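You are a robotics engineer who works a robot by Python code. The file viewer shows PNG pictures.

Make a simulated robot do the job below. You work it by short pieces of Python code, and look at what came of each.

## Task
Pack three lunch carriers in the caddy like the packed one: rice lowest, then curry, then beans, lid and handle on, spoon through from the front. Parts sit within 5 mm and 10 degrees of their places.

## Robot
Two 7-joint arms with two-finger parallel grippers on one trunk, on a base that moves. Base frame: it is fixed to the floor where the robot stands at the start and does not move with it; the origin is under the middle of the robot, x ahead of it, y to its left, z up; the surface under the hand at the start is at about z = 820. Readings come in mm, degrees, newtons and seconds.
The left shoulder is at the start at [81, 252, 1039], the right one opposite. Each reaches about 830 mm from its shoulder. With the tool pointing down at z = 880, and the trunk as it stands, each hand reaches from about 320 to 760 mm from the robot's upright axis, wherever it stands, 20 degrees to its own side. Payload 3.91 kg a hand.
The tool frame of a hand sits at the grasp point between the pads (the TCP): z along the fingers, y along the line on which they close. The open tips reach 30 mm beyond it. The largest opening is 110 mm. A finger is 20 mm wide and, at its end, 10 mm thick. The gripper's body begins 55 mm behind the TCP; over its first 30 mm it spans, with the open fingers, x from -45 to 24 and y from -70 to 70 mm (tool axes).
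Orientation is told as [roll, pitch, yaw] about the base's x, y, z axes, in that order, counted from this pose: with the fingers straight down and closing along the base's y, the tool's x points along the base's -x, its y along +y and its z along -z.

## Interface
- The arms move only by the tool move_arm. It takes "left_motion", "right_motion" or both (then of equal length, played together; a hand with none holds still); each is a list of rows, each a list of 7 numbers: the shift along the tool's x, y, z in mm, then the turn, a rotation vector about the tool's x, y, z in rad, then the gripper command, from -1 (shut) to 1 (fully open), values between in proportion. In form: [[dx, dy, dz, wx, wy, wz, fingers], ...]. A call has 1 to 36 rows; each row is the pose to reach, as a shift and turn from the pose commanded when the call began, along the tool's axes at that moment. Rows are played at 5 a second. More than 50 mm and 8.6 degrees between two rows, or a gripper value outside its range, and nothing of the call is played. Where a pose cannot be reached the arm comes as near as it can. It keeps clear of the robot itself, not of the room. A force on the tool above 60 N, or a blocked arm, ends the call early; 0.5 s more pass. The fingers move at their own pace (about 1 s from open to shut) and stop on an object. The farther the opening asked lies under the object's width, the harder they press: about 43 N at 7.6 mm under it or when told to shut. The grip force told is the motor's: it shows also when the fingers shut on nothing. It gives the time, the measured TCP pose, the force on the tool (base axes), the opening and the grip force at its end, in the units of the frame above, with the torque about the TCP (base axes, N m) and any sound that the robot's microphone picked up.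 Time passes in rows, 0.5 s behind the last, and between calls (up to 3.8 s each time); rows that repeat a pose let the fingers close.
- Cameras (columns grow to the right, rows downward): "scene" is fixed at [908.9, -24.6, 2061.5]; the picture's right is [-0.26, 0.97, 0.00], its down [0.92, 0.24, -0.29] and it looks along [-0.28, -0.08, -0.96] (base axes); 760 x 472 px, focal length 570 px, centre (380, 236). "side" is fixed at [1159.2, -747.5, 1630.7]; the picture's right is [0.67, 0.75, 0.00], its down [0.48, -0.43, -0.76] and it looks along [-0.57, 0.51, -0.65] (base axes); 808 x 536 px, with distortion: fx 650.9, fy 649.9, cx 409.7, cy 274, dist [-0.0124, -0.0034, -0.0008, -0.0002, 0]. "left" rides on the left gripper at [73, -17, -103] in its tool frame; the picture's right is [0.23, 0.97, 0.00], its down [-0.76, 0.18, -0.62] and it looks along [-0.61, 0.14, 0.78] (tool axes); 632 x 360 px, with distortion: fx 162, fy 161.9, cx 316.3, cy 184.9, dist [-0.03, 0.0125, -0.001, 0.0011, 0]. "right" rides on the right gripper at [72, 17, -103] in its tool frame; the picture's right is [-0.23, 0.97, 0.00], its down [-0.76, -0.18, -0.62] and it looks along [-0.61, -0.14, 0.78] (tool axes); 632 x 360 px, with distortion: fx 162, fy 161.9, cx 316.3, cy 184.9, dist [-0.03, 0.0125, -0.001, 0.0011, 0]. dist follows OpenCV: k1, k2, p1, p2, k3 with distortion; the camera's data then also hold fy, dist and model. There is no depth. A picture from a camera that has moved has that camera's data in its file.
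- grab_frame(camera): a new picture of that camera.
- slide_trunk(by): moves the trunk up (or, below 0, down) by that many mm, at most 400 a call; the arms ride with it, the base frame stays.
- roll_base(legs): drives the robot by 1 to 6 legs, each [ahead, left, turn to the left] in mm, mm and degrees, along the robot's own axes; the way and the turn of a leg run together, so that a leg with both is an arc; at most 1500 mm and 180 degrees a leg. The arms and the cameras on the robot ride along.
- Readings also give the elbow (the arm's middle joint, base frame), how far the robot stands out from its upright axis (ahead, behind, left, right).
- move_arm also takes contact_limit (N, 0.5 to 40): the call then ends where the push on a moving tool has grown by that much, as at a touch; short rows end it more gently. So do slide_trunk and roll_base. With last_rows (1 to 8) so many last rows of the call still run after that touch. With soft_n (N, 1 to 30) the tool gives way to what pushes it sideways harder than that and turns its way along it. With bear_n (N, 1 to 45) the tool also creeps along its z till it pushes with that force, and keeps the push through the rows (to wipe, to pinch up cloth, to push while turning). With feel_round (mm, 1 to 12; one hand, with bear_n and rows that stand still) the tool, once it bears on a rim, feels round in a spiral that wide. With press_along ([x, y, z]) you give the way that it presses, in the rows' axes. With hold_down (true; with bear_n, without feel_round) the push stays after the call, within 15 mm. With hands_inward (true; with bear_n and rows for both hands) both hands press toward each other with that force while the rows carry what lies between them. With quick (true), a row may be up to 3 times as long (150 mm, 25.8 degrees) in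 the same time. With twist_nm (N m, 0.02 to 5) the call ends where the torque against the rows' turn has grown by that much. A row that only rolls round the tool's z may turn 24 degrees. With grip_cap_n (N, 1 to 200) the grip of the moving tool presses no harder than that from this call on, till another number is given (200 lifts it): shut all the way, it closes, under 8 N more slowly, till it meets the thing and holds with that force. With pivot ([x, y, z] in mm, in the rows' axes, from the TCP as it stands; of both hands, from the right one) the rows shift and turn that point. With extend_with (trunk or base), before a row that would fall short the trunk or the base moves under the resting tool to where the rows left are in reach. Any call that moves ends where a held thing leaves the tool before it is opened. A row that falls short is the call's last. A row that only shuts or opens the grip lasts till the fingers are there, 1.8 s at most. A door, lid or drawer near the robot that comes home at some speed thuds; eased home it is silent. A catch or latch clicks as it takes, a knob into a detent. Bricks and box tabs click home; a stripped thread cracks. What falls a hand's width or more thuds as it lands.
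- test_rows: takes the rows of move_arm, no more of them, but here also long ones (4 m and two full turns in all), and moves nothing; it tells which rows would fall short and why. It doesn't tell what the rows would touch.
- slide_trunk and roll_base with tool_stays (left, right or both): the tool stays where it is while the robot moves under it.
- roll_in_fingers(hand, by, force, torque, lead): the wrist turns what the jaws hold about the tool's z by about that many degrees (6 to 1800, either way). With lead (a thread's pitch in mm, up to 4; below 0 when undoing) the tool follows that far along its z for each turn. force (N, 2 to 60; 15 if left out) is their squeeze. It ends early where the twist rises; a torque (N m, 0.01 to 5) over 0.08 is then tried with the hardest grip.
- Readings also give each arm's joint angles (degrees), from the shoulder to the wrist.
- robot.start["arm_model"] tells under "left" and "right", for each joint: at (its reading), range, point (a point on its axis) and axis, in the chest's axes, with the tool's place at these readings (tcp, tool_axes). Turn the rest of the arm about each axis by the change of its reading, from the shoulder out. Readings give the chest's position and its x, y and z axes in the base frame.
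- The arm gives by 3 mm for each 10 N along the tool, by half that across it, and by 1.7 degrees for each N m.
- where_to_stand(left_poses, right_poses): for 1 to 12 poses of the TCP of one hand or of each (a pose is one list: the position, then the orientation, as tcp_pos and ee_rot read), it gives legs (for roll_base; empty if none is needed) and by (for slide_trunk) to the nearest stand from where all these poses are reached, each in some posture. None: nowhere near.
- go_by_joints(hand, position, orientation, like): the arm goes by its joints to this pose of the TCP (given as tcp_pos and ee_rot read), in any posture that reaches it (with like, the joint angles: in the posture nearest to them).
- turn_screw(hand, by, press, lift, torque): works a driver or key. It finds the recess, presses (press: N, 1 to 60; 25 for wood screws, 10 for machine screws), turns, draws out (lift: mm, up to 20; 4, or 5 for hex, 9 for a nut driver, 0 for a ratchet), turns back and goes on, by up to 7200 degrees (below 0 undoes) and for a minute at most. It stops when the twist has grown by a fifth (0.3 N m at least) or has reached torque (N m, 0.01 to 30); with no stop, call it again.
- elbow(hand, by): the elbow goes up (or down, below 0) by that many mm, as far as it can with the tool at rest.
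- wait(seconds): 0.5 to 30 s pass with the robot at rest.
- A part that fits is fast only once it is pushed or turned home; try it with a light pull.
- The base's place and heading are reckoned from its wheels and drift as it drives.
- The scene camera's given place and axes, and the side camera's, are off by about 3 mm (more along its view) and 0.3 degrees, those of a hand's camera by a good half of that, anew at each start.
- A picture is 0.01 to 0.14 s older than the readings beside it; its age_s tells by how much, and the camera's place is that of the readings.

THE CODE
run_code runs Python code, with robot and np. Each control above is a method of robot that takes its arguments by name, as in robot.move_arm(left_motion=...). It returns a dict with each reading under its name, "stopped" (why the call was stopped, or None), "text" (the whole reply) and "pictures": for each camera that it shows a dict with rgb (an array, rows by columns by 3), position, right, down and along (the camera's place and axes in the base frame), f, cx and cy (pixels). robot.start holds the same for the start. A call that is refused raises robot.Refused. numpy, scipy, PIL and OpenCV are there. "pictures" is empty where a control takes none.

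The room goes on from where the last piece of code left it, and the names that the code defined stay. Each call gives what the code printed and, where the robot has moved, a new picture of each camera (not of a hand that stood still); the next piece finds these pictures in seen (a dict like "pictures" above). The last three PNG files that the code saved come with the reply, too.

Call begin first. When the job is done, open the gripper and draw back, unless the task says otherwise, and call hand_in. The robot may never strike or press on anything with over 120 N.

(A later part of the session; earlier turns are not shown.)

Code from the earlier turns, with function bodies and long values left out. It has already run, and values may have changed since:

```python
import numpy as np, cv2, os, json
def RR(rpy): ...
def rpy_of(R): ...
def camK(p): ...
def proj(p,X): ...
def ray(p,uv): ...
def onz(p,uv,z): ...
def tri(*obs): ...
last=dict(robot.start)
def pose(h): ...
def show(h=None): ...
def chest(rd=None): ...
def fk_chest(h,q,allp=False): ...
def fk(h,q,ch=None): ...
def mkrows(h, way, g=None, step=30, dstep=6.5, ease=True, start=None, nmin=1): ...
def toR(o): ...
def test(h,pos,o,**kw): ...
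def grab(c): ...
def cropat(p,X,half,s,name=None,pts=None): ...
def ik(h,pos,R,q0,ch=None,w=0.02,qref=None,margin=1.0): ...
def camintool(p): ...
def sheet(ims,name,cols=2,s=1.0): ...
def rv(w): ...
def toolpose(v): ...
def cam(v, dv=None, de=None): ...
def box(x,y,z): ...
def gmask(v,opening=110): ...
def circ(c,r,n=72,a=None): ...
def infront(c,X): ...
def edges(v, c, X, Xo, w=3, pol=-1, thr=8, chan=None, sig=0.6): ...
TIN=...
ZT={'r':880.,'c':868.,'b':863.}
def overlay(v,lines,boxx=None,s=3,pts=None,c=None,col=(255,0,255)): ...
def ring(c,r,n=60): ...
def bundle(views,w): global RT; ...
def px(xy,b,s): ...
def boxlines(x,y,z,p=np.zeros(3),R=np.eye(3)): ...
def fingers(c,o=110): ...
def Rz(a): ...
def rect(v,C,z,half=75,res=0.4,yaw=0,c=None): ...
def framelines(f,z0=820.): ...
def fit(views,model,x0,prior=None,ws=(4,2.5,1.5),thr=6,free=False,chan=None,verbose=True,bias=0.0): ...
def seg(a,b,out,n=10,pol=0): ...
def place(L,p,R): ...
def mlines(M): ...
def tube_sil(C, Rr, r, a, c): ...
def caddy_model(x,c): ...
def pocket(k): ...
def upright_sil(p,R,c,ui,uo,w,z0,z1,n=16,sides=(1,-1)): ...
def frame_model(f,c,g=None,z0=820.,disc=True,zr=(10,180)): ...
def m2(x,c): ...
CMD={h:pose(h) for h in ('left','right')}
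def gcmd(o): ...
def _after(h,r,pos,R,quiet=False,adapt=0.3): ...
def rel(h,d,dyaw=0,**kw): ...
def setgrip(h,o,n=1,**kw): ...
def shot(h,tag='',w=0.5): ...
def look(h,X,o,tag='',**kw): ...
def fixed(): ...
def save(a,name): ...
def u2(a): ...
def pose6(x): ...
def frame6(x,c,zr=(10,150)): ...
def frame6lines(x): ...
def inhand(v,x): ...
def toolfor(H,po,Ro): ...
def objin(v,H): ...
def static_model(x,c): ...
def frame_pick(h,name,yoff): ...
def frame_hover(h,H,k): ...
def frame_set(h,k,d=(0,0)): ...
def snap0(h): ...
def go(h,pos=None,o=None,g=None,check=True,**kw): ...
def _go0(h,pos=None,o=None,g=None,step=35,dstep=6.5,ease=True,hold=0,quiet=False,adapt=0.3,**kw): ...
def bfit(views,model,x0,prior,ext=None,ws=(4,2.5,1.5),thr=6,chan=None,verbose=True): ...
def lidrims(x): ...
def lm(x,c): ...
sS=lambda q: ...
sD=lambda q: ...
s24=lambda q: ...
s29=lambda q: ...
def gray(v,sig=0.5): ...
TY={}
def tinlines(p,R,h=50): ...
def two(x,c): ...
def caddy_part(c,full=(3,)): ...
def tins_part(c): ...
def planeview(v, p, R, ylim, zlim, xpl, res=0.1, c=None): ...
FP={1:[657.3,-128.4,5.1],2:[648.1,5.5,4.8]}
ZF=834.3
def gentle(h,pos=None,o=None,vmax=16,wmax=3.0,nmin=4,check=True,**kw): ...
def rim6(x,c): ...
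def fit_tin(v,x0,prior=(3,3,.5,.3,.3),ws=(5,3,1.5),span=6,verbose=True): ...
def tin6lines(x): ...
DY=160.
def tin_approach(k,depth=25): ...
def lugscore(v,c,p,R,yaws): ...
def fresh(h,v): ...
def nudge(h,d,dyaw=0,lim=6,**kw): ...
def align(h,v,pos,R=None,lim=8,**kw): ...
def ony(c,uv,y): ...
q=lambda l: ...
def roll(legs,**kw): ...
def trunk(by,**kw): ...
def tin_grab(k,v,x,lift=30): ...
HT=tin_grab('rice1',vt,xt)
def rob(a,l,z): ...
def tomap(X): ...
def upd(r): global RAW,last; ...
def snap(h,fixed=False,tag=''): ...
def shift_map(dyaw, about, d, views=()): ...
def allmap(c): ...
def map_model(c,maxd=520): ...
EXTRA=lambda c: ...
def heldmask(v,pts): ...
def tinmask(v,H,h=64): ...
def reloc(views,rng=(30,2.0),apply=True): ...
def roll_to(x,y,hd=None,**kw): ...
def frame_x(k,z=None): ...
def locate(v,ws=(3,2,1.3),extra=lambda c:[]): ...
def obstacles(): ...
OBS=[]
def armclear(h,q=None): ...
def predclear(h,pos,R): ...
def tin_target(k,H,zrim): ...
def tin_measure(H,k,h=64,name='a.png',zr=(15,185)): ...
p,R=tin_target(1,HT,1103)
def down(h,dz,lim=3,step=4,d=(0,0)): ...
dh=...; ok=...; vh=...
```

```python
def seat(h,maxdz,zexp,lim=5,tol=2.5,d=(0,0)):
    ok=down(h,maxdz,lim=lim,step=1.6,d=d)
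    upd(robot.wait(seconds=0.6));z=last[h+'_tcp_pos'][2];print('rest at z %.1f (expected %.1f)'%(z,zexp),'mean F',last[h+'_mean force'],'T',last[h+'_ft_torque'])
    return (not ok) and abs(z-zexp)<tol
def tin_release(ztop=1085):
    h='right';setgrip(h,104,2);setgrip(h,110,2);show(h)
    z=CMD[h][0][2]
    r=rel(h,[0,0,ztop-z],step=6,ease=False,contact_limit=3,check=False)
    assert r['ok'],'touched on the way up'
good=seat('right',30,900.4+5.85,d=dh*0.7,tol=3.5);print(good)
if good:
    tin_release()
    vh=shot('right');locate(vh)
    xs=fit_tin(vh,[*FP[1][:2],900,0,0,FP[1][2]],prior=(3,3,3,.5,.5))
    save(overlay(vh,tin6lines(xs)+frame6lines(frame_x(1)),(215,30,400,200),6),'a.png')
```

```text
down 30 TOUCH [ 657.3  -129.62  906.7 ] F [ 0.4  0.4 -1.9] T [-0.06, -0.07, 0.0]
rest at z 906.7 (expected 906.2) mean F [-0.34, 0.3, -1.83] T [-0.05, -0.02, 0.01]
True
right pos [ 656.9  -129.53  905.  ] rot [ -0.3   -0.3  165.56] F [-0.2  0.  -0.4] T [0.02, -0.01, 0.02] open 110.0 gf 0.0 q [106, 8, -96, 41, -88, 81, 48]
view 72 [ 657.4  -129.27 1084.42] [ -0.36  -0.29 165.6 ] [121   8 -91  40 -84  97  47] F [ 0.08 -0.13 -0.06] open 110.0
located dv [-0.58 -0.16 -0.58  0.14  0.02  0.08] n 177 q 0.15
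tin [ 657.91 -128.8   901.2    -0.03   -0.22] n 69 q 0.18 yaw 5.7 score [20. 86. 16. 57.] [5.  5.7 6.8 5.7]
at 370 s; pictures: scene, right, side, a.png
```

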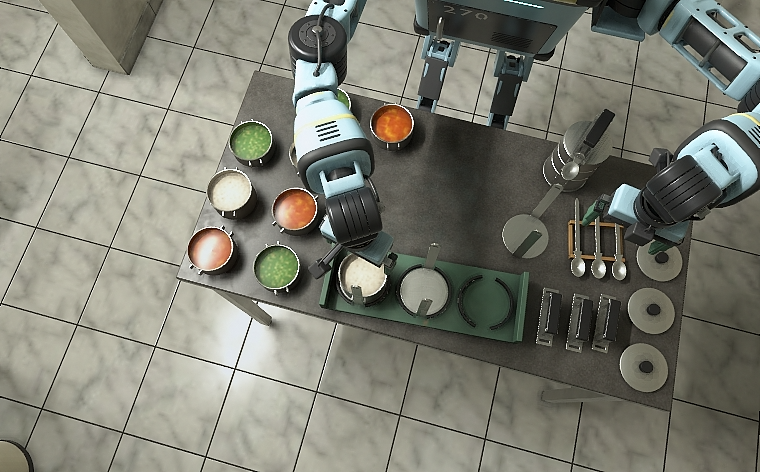

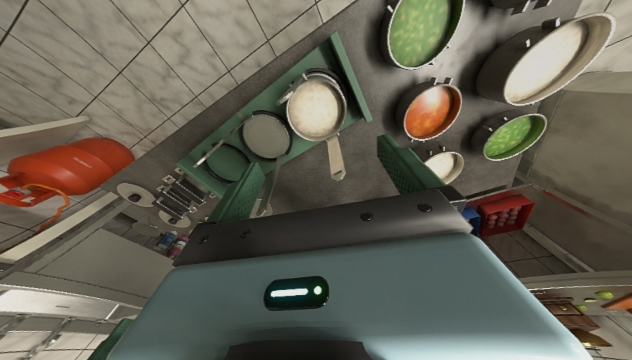

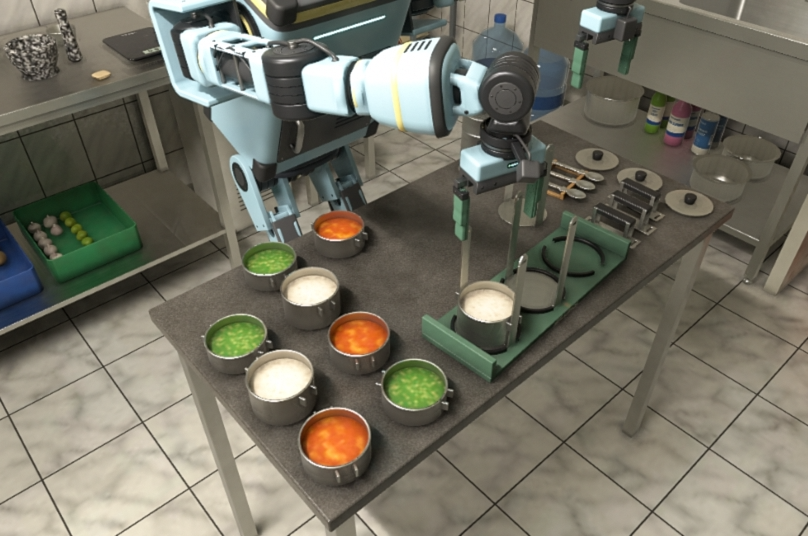

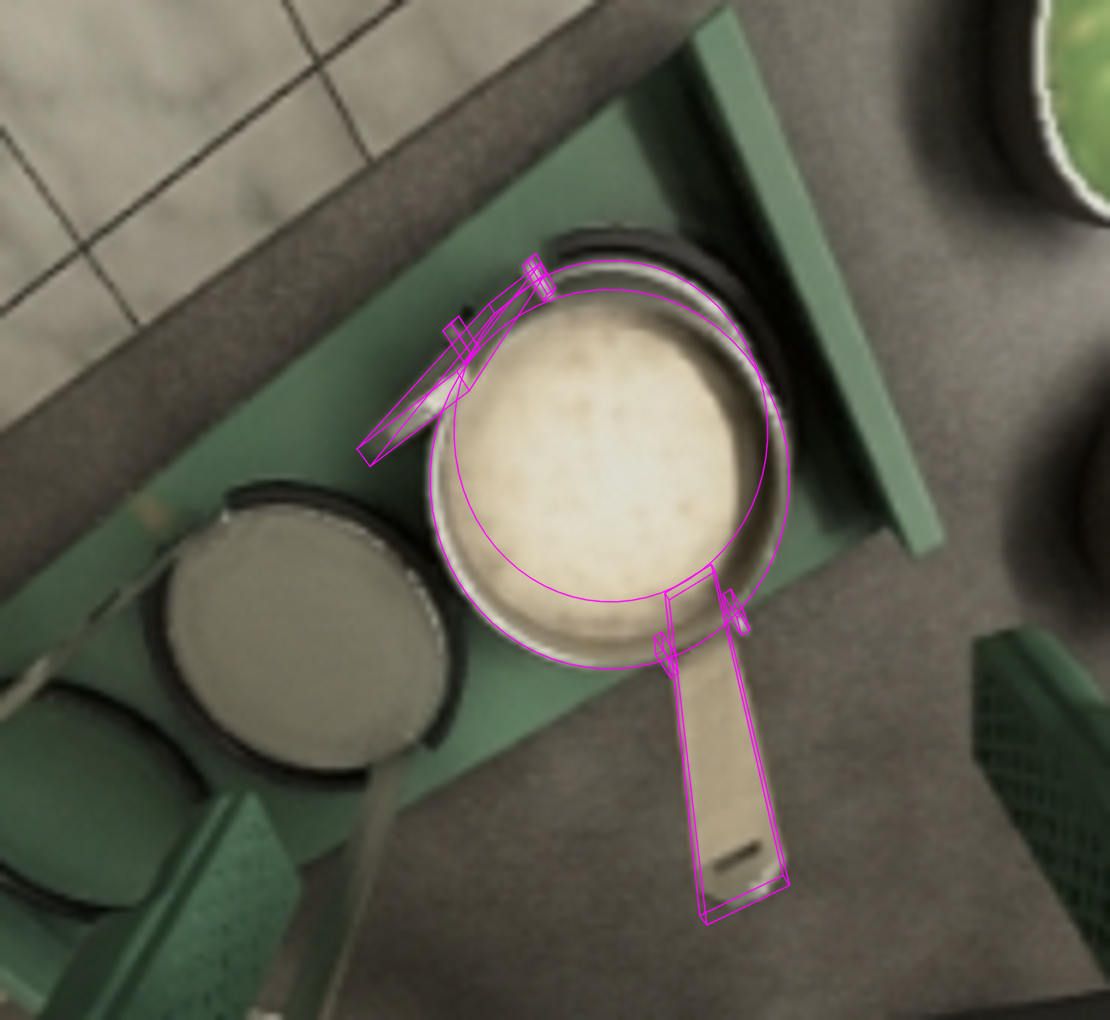

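```python
STACK={1:[xs]}
def tin_approach(k,depth=25):
    h='right';zr=ZT[k[0]];C=np.array(TIN[k])
    v=look(h,[*C,zr+62],[0,0,TY[k]+DY],g=1.0)
    x=fit_tin(v,[*C,zr,0,0,TY[k]]);save(overlay(v,tin6lines(x),(170,0,470,230),3),'a.png')
    assert fit_tin.n>40 and np.linalg.norm(x[:2]-C)<4.5 and abs(x[5]-TY[k])<2.5,'tin not where expected'
    yaw=(x[5]+TY[k])/2
    align(h,v,[*x[:2],zr+36],[0,0,yaw+DY],step=15)
    v=shot(h);x=fit_tin(v,[*x[:2],zr,0,0,yaw]);assert fit_tin.n>35
    r=align(h,v,[*x[:2],zr+36],lim=3);r=rel(h,[0,0,-6-depth],step=5,ease=False,contact_limit=4)
    assert r['ok'],'touched'
    v=shot(h);x=fit_tin(v,[*x[:2],zr,0,0,yaw]);print('tool - tin',cam(v)['tool'][0]-x[:3])
    save(overlay(v,tin6lines(x),(170,30,470,260),3),'b.png')
    return v,x
go('right',[500,-180,1090],[0,0,175])
go('right',[380,-170,980],[0,0,178])
print(test('right',[*TIN['cur1'],930],[0,0,178.5]));print(test('right',[*TIN['cur1'],872],[0,0,178.5]));show('right')
```

```text
every row is in reach
every row is in reach
right pos [ 381.65 -169.31  979.8 ] rot [ -0.3    0.1  177.66] F [0.1 0.1 0.2] T [0.0, 0.05, -0.01] open 110.0 gf 0.0 q [114, 46, -94, 128, -91, 86, 85]
at 373 s; pictures: scene, right, side
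```

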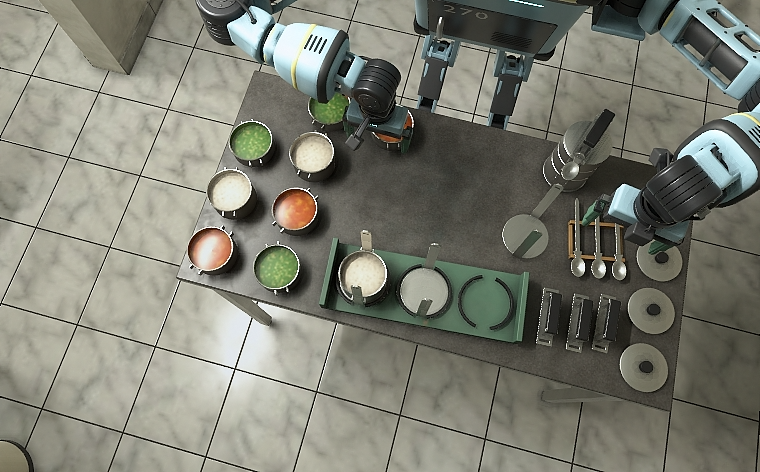

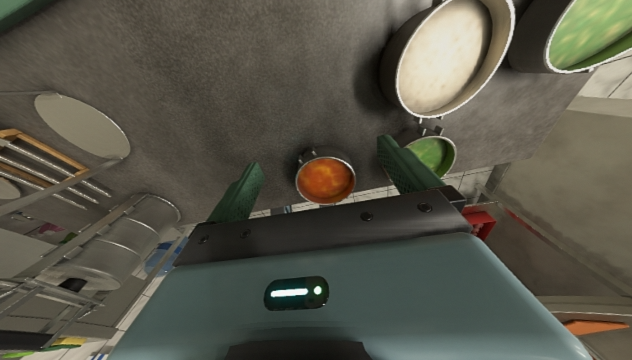

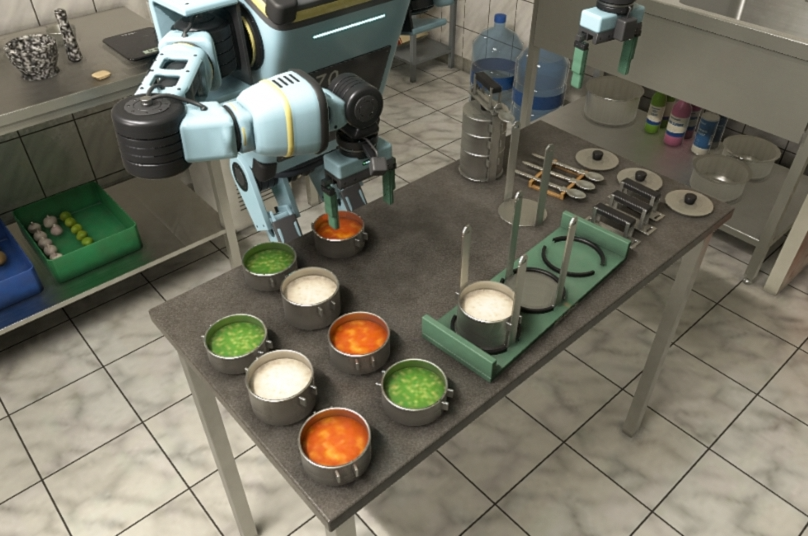

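```python
vt,xt=tin_approach('cur1')
```

```text
view 73 [ 290.33 -159.82  930.39] [ -0.08  -0.17 178.83] [ 108   44 -100  143 -102   84  101] F [-0.31 -0.1   0.23] open 110.0
tin [ 289.71 -161.08  868.68   -0.      0.04] n 80 q 0.07 yaw 17.5 score [109. 110.   3.   9.] [17.3 17.6 22.6 13.6]
align by [ -0.62  -1.26 -26.29] [-0.09 -0.17 -0.83]
view 74 [ 289.48 -163.18  903.39] [ -0.1    0.28 177.77] [ 104   45 -103  142 -109   83  102] F [-0.15 -0.23 -0.38] open 110.0
tin [ 289.78 -162.01  868.96   -0.05    0.02] n 67 q 0.16 yaw 17.3 score [105.  97.   4.  22.] [17.2 17.5 20.6 23.3]
align by [0.3  1.17 0.72] [0. 0. 0.]
view 75 [ 287.99 -161.97  872.83] [ -0.2    0.23 177.81] [ 101   44 -107  140 -114   81  102] F [ 0.17 -0.12  0.28] open 110.0
tin [ 288.84 -160.87  868.82   -0.08   -0.06] n 38 q 0.29 yaw 17.3 score [ 93. 102.   0.   0.] [17.3 17.4 12.  12. ]
tool - tin [-0.85 -1.09  4.01]
at 380 s; pictures: scene, right, side, a.png, b.png
```

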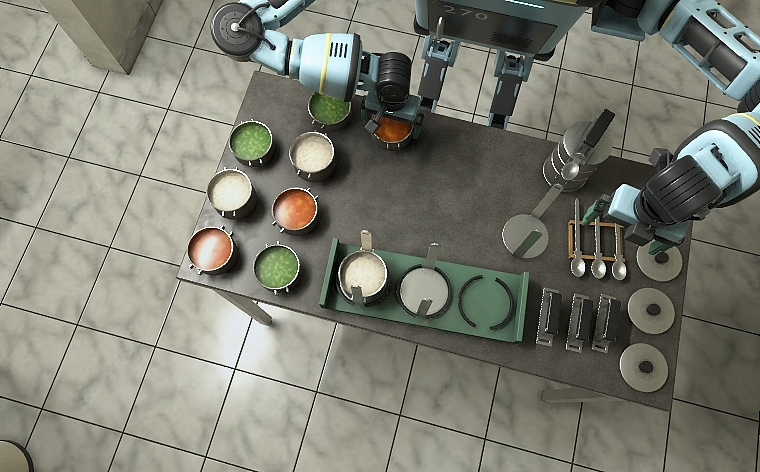

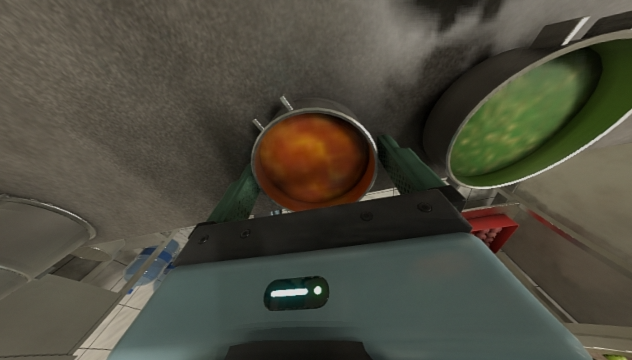

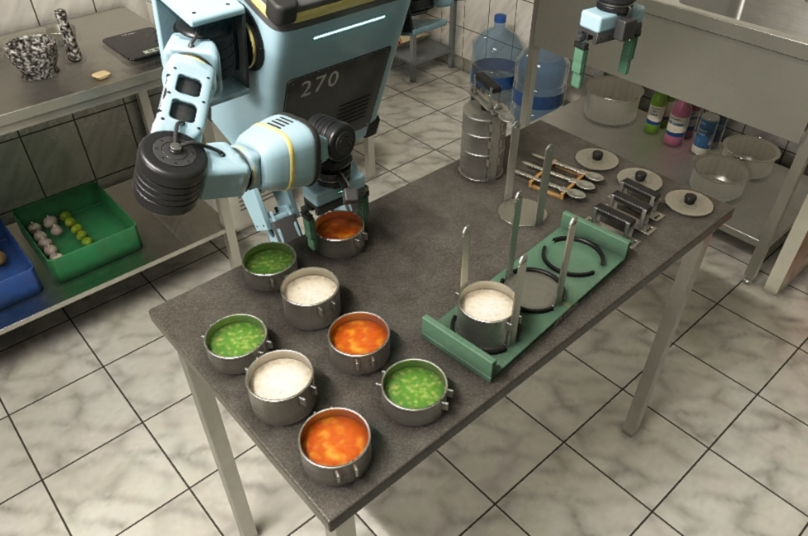

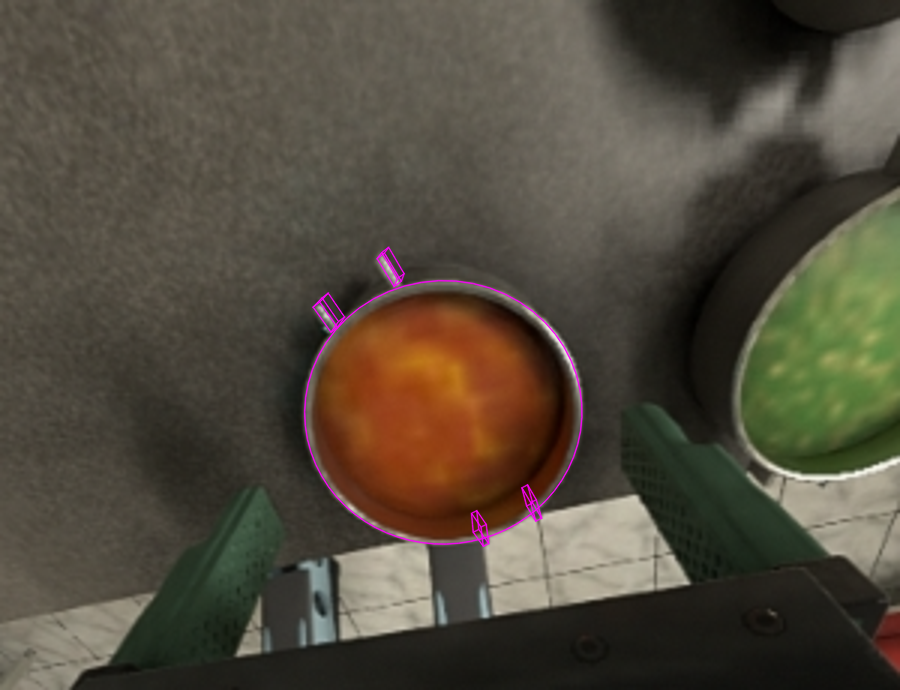

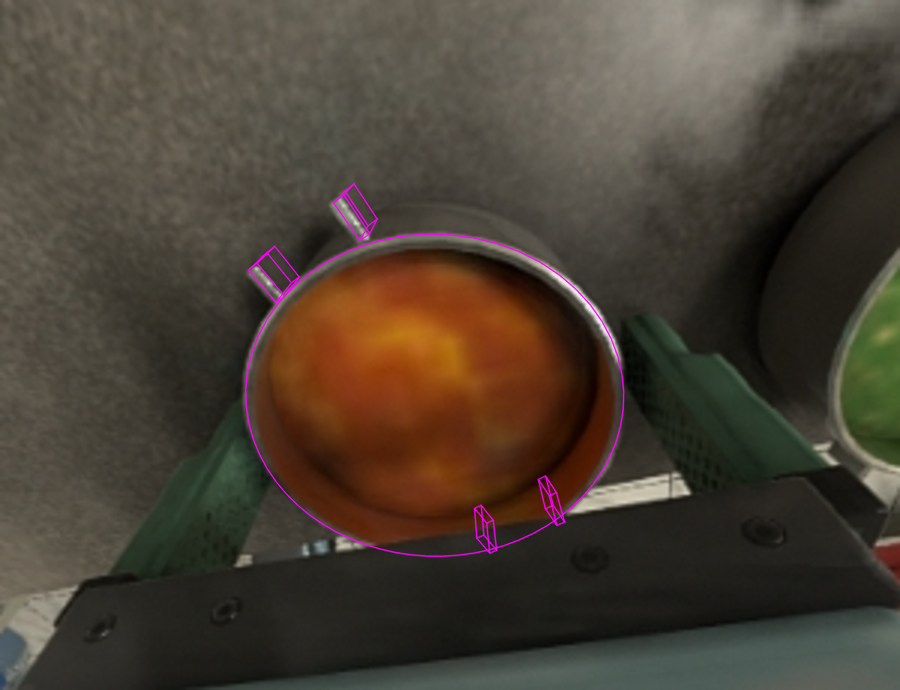

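```python
YB=0.7
def tin_insert(H,k,h,zfinal):
    p,R=toolfor(H,[FP[k][0],FP[k][1],1027+12+h],Rz(FP[k][2]-YB))
    assert CMD['right'][0][2]>p[2]-1
    gentle('right',[p[0],p[1],max(p[2]+8,min(CMD['right'][0][2],p[2]+15))],R,vmax=13);gentle('right',p,R,vmax=5)
    print('predicted clearance at the bottom',predclear('right',*toolfor(H,[FP[k][0],FP[k][1],zfinal],Rz(FP[k][2]))))
    for i in range(3):
        v,x,d=tin_measure(H,k,h);dy=FP[k][2]-YB-x[5]
        if np.linalg.norm(d)<0.7 and abs(dy)<0.5: break
        nudge('right',[*d,0],dyaw=dy if abs(dy)>0.3 else 0)
    assert np.linalg.norm(d)<1.3
    z=x[2]
    for zt in [1052,1020,975,zfinal+14]:
        if zt>z-6 or zt<zfinal+13: continue
        assert armclear('right')>(z-zt)*0.6+8,'forearm too near'
        ok=down('right',z-zt,d=d*0.7)
        v,x,d=tin_measure(H,k,h,name='b.png' if zt>1000 else 'c.png');z=x[2]
        assert ok,'touched early'
        assert np.linalg.norm(d)<2.5
    return v,x,d
HT=tin_grab('cur1',vt,xt)
gentle('right',[420,-175,940],vmax=12)
gentle('right',[500,-170,1110],[0,0,168],vmax=13)
vh,xh,dh=tin_insert(HT,1,50,951)
```

```text
right pos [ 287.54 -159.82  873.1 ] rot [ -0.1    0.2  177.76] F [ 0.4 -0.1  0. ] T [0.03, 0.0, -0.01] open 100.0 gf 41.3 q [101, 44, -106, 140, -114, 81, 102]
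view 76 [ 289.87 -161.58  902.95] [ -0.12   0.27 177.76] [ 104   45 -103  142 -109   83  102] F [-0.15 -0.16 -3.12] open 100.0
tin [ 290.02 -161.41  899.78    0.3    -0.27] n 32 q 0.09 yaw 16.9 score [84. 91.  0.  0.] [16.6 17.  11.3 11.3]
H [ 0.13 -0.17  3.16] [ -0.18  -0.05 160.86]
right pos [ 289.88 -162.17  902.8 ] rot [ -0.1    0.2  177.76] F [ 0.4 -0.2 -3.7] T [0.03, -0.01, 0.0] open 100.0 gf 40.8 q [104, 45, -103, 142, -109, 83, 102]
predicted clearance at the bottom (61, np.float64(0.0), [111, 10, -96, 45, -87, 85, 49])
view 77 [ 658.12 -127.7  1091.93] [  0.14   0.15 165.47] [123   8 -92  40 -82  97  47] F [-0.4  -0.1  -2.71] open 100.0
located dv [-0.7  -0.15 -0.2   0.15  0.04  0.1 ] n 147 q 0.17
tin [ 657.59 -127.83 1088.53    0.02   -0.18] n 20 q 0.08 yaw 4.9 score [65. 73.  0.  0.] [4.52 5.02 1.72 1.72]
frame - tin [-0.29 -0.57] yaw 0.18 rim z 1088.5 clear 168
view 78 [ 656.75 -127.9  1091.97] [  0.17   0.08 164.69] [123   8 -92  40 -82  97  48] F [-0.23  0.16 -2.85] open 100.0
located dv [-0.49 -0.25 -0.24  0.14 -0.    0.07] n 143 q 0.16
tin [ 656.44 -128.16 1088.51    0.02   -0.14] n 18 q 0.10 yaw 4.1 score [65. 75.  0.  0.] [3.71 4.21 0.91 0.91]
frame - tin [ 0.86 -0.24] yaw 0.99 rim z 1088.5 clear 168
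view 79 [ 656.75 -127.9  1091.93] [  0.17   0.08 164.69] [123   8 -92  40 -82  97  48] F [ 0.12 -0.12 -2.81] open 100.0
located dv [-0.46 -0.22 -0.28  0.15  0.    0.08] n 144 q 0.16
tin [ 656.43 -128.16 1088.49    0.     -0.13] n 19 q 0.10 yaw 4.1 score [71. 81.  0.  0.] [3.72 4.32 0.92 0.92]
frame - tin [ 0.87 -0.24] yaw 0.98 rim z 1088.5 clear 168
down 36.49142361381428 ok [ 658.71 -129.89 1056.5 ] F [ 0.1  0.2 -2.4] T [0.0, 0.0, -0.01]
view 80 [ 658.89 -130.02 1056.72] [  0.13   0.1  164.71] [120   9 -93  42 -84  94  49] F [-0.59  0.02 -2.64] open 100.0
located dv [-0.73  0.01 -0.52  0.16  0.    0.07] n 149 q 0.16
tin [ 658.27 -130.09 1053.01    0.04   -0.13] n 19 q 0.12 yaw 4.0 score [71. 47.  0.  0.] [3.82 4.22 0.92 0.92]
frame - tin [-0.97  1.69] yaw 1.08 rim z 1053.0 clear 140
down 33.01151562526593 TOUCH [ 658.28 -128.6  1044.4 ] F [-0.1 -0.4 -3.4] T [-0.02, 0.01, 0.01]
view 81 [ 658.47 -129.17 1045.57] [  0.12   0.09 164.69] [119   9 -93  43 -84  93  50] F [ 0.03 -0.06 -2.89] open 100.0
located dv [-0.17 -0.3  -0.03  0.1  -0.04  0.09] n 147 q 0.12
tin [ 658.49 -129.41 1042.27   -0.02   -0.2 ] n 20 q 0.12 yaw 4.1 score [74. 85.  0.  0.] [3.82 4.22 0.92 0.92]
frame - tin [-1.19  1.01] yaw 0.98 rim z 1042.3 clear 132
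Traceback (most recent call last):
  File "code65", line 25, in <module>
    vh,xh,dh=tin_insert(HT,1,50,951)
             ~~~~~~~~~~^^^^^^^^^^^^^
  File "code65", line 19, in tin_insert
    assert ok,'touched early'
           ^^
AssertionError: touched early
at 406 s; pictures: scene, right, side, c.png, a.png, b.png
```

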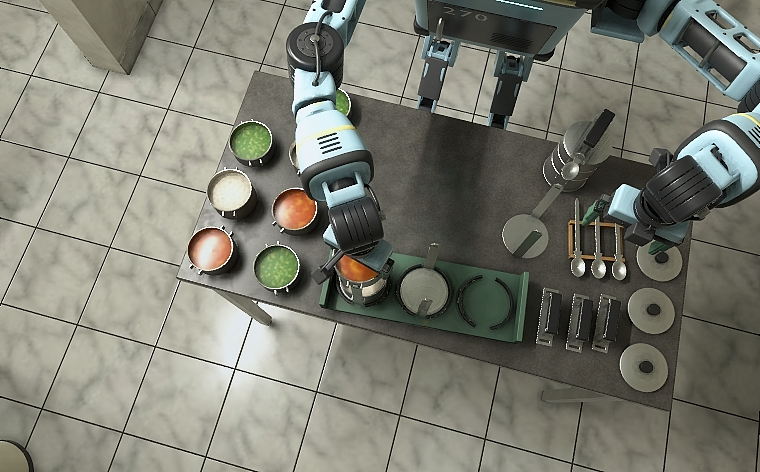

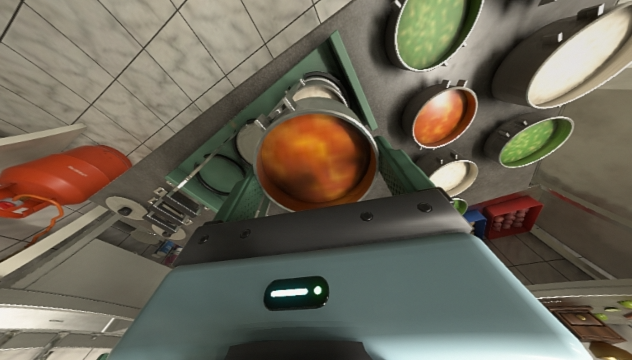

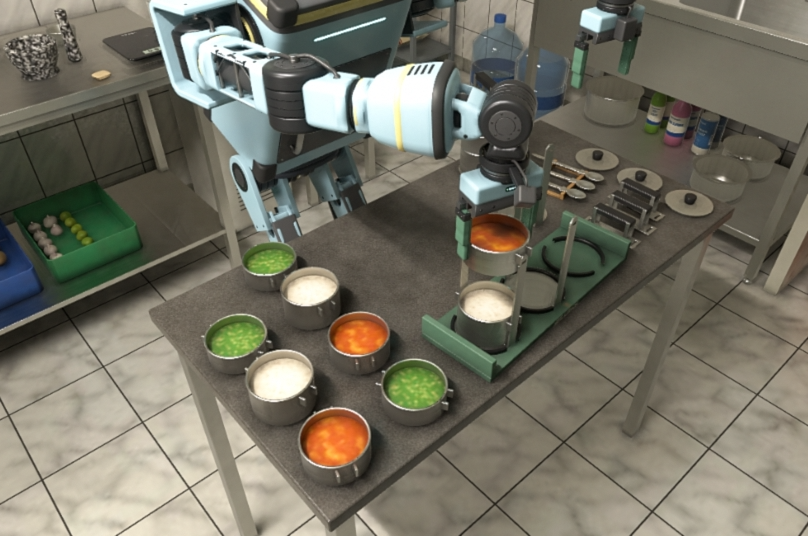

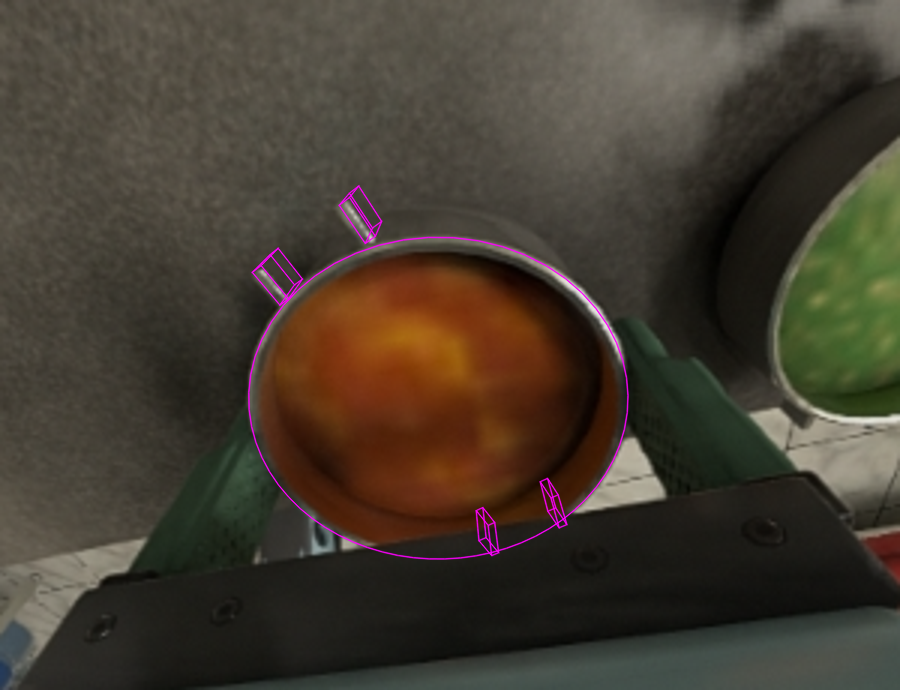

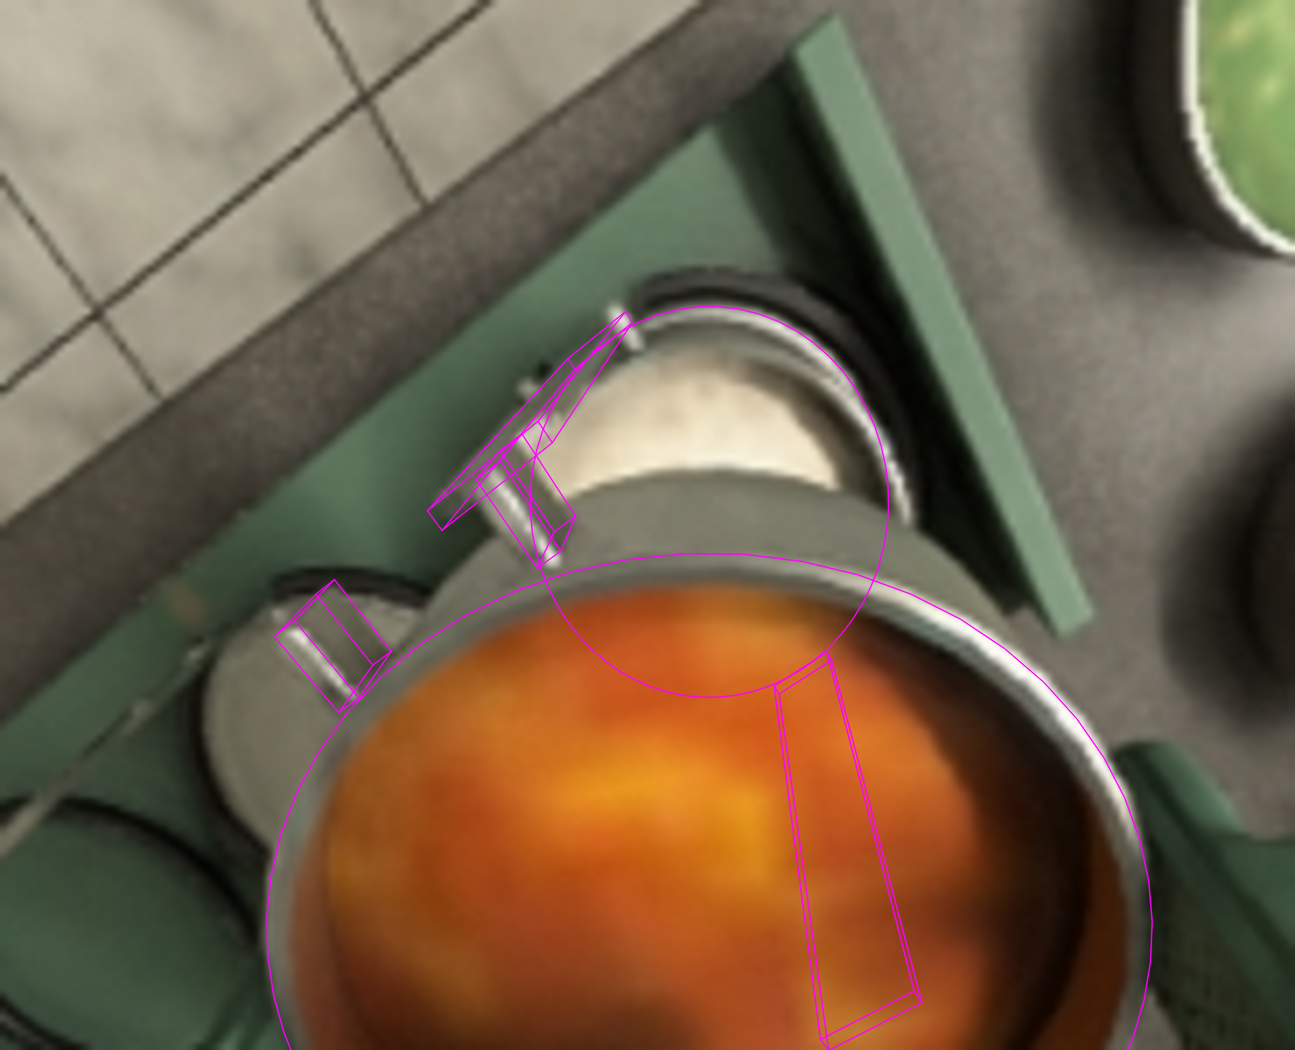

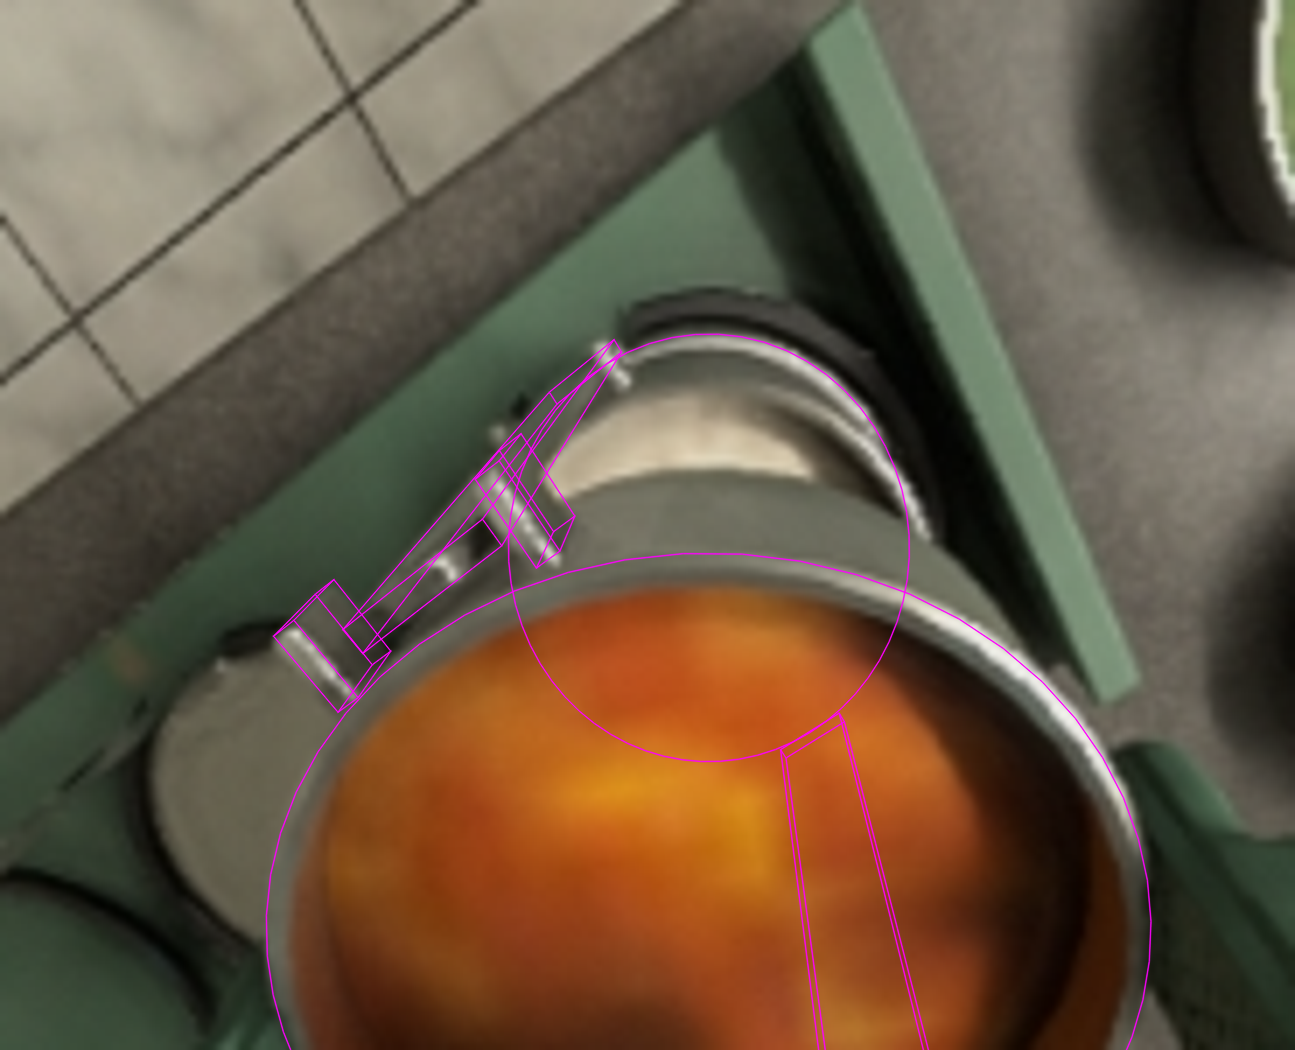

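```python
def tin_stages(H,k,h,zfinal,x,d,stops=(1052,1020,975)):
    z=x[2]
    for zt in list(stops)+[zfinal+14]:
        if zt>z-6 or zt<zfinal+13: continue
        assert armclear('right')>(z-zt)*0.6+8,'forearm too near'
        ok=down('right',z-zt,d=d*0.6)
        v,x,d=tin_measure(H,k,h,name='b.png' if zt>1000 else 'c.png');z=x[2]
        assert ok,'touched early'
        assert np.linalg.norm(d)<2.5
    return v,x,d
FP[1]=[657.6,-128.2,5.3]
nudge('right',[-1.0,1.6,2],dyaw=0.4)
vh,xh,dh=tin_measure(HT,1,50)
vh,xh,dh=tin_stages(HT,1,50,951,xh,dh*0)
```

```text
view 82 [ 658.4  -129.09 1048.49] [  0.08   0.15 165.17] [119   9 -93  43 -84  93  49] F [-0.22  0.18 -3.23] open 100.0
located dv [-1.04  0.05 -0.69  0.12  0.04  0.08] n 147 q 0.15
tin [ 657.53 -128.94 1044.55    0.02   -0.2 ] n 20 q 0.12 yaw 4.5 score [68. 79.  0.  0.] [4.2 4.7 1.4 1.4]
frame - tin [0.07 0.74] yaw 0.8 rim z 1044.5 clear 134
down 24.549285018162436 ok [ 657.26 -127.52 1023.3 ] F [-0.1  0.3 -3.2] T [0.01, 0.03, -0.05]
view 83 [ 657.82 -127.92 1023.41] [  0.06   0.12 165.21] [117  10 -94  44 -85  91  50] F [ 0.11  0.18 -2.74] open 100.0
located dv [-0.44 -0.01 -0.3   0.08 -0.01  0.07] n 150 q 0.12
tin [ 657.31 -128.   1019.86    0.04   -0.21] n 18 q 0.07 yaw 4.7 score [23. 93.  0.  0.] [4.42 4.82 1.42 1.42]
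frame - tin [ 0.29 -0.2 ] yaw 0.58 rim z 1019.9 clear 114
down 44.86487281945767 ok [ 656.48 -128.83  979.3 ] F [ 1.2  1.  -3.1] T [0.01, 0.01, 0.01]
view 84 [ 657.47 -128.27  979.38] [  0.12   0.09 165.24] [113  10 -95  45 -86  87  50] F [-0.4  -0.24 -2.96] open 100.0
located dv [ 0.54  0.12 -0.46  0.02  0.01  0.06] n 172 q 0.19
tin [ 657.8  -128.35  975.71    0.02   -0.1 ] n 20 q 0.09 yaw 4.7 score [35. 91.  0.  0.] [4.44 4.84 1.44 1.44]
frame - tin [-0.2   0.15] yaw 0.56 rim z 975.7 clear 80
down 10.71164137531946 ok [ 658.36 -127.9   967.8 ] F [ 0.3  0.9 -2. ] T [-0.02, 0.03, -0.01]
view 85 [ 658.48 -127.54  967.85] [  0.1    0.09 165.24] [112  10 -95  45 -86  86  50] F [ 0.14  0.06 -2.95] open 100.0
located dv [-0.61  0.47 -0.39  0.03  0.09  0.05] n 168 q 0.19
tin [ 657.69 -127.24  964.26    0.03   -0.04] n 19 q 0.09 yaw 4.7 score [36. 86.  0.  0.] [4.33 4.83 1.43 1.43]
frame - tin [-0.09 -0.96] yaw 0.57 rim z 964.3 clear 71
at 415 s; pictures: scene, right, side, a.png, b.png, c.png
```

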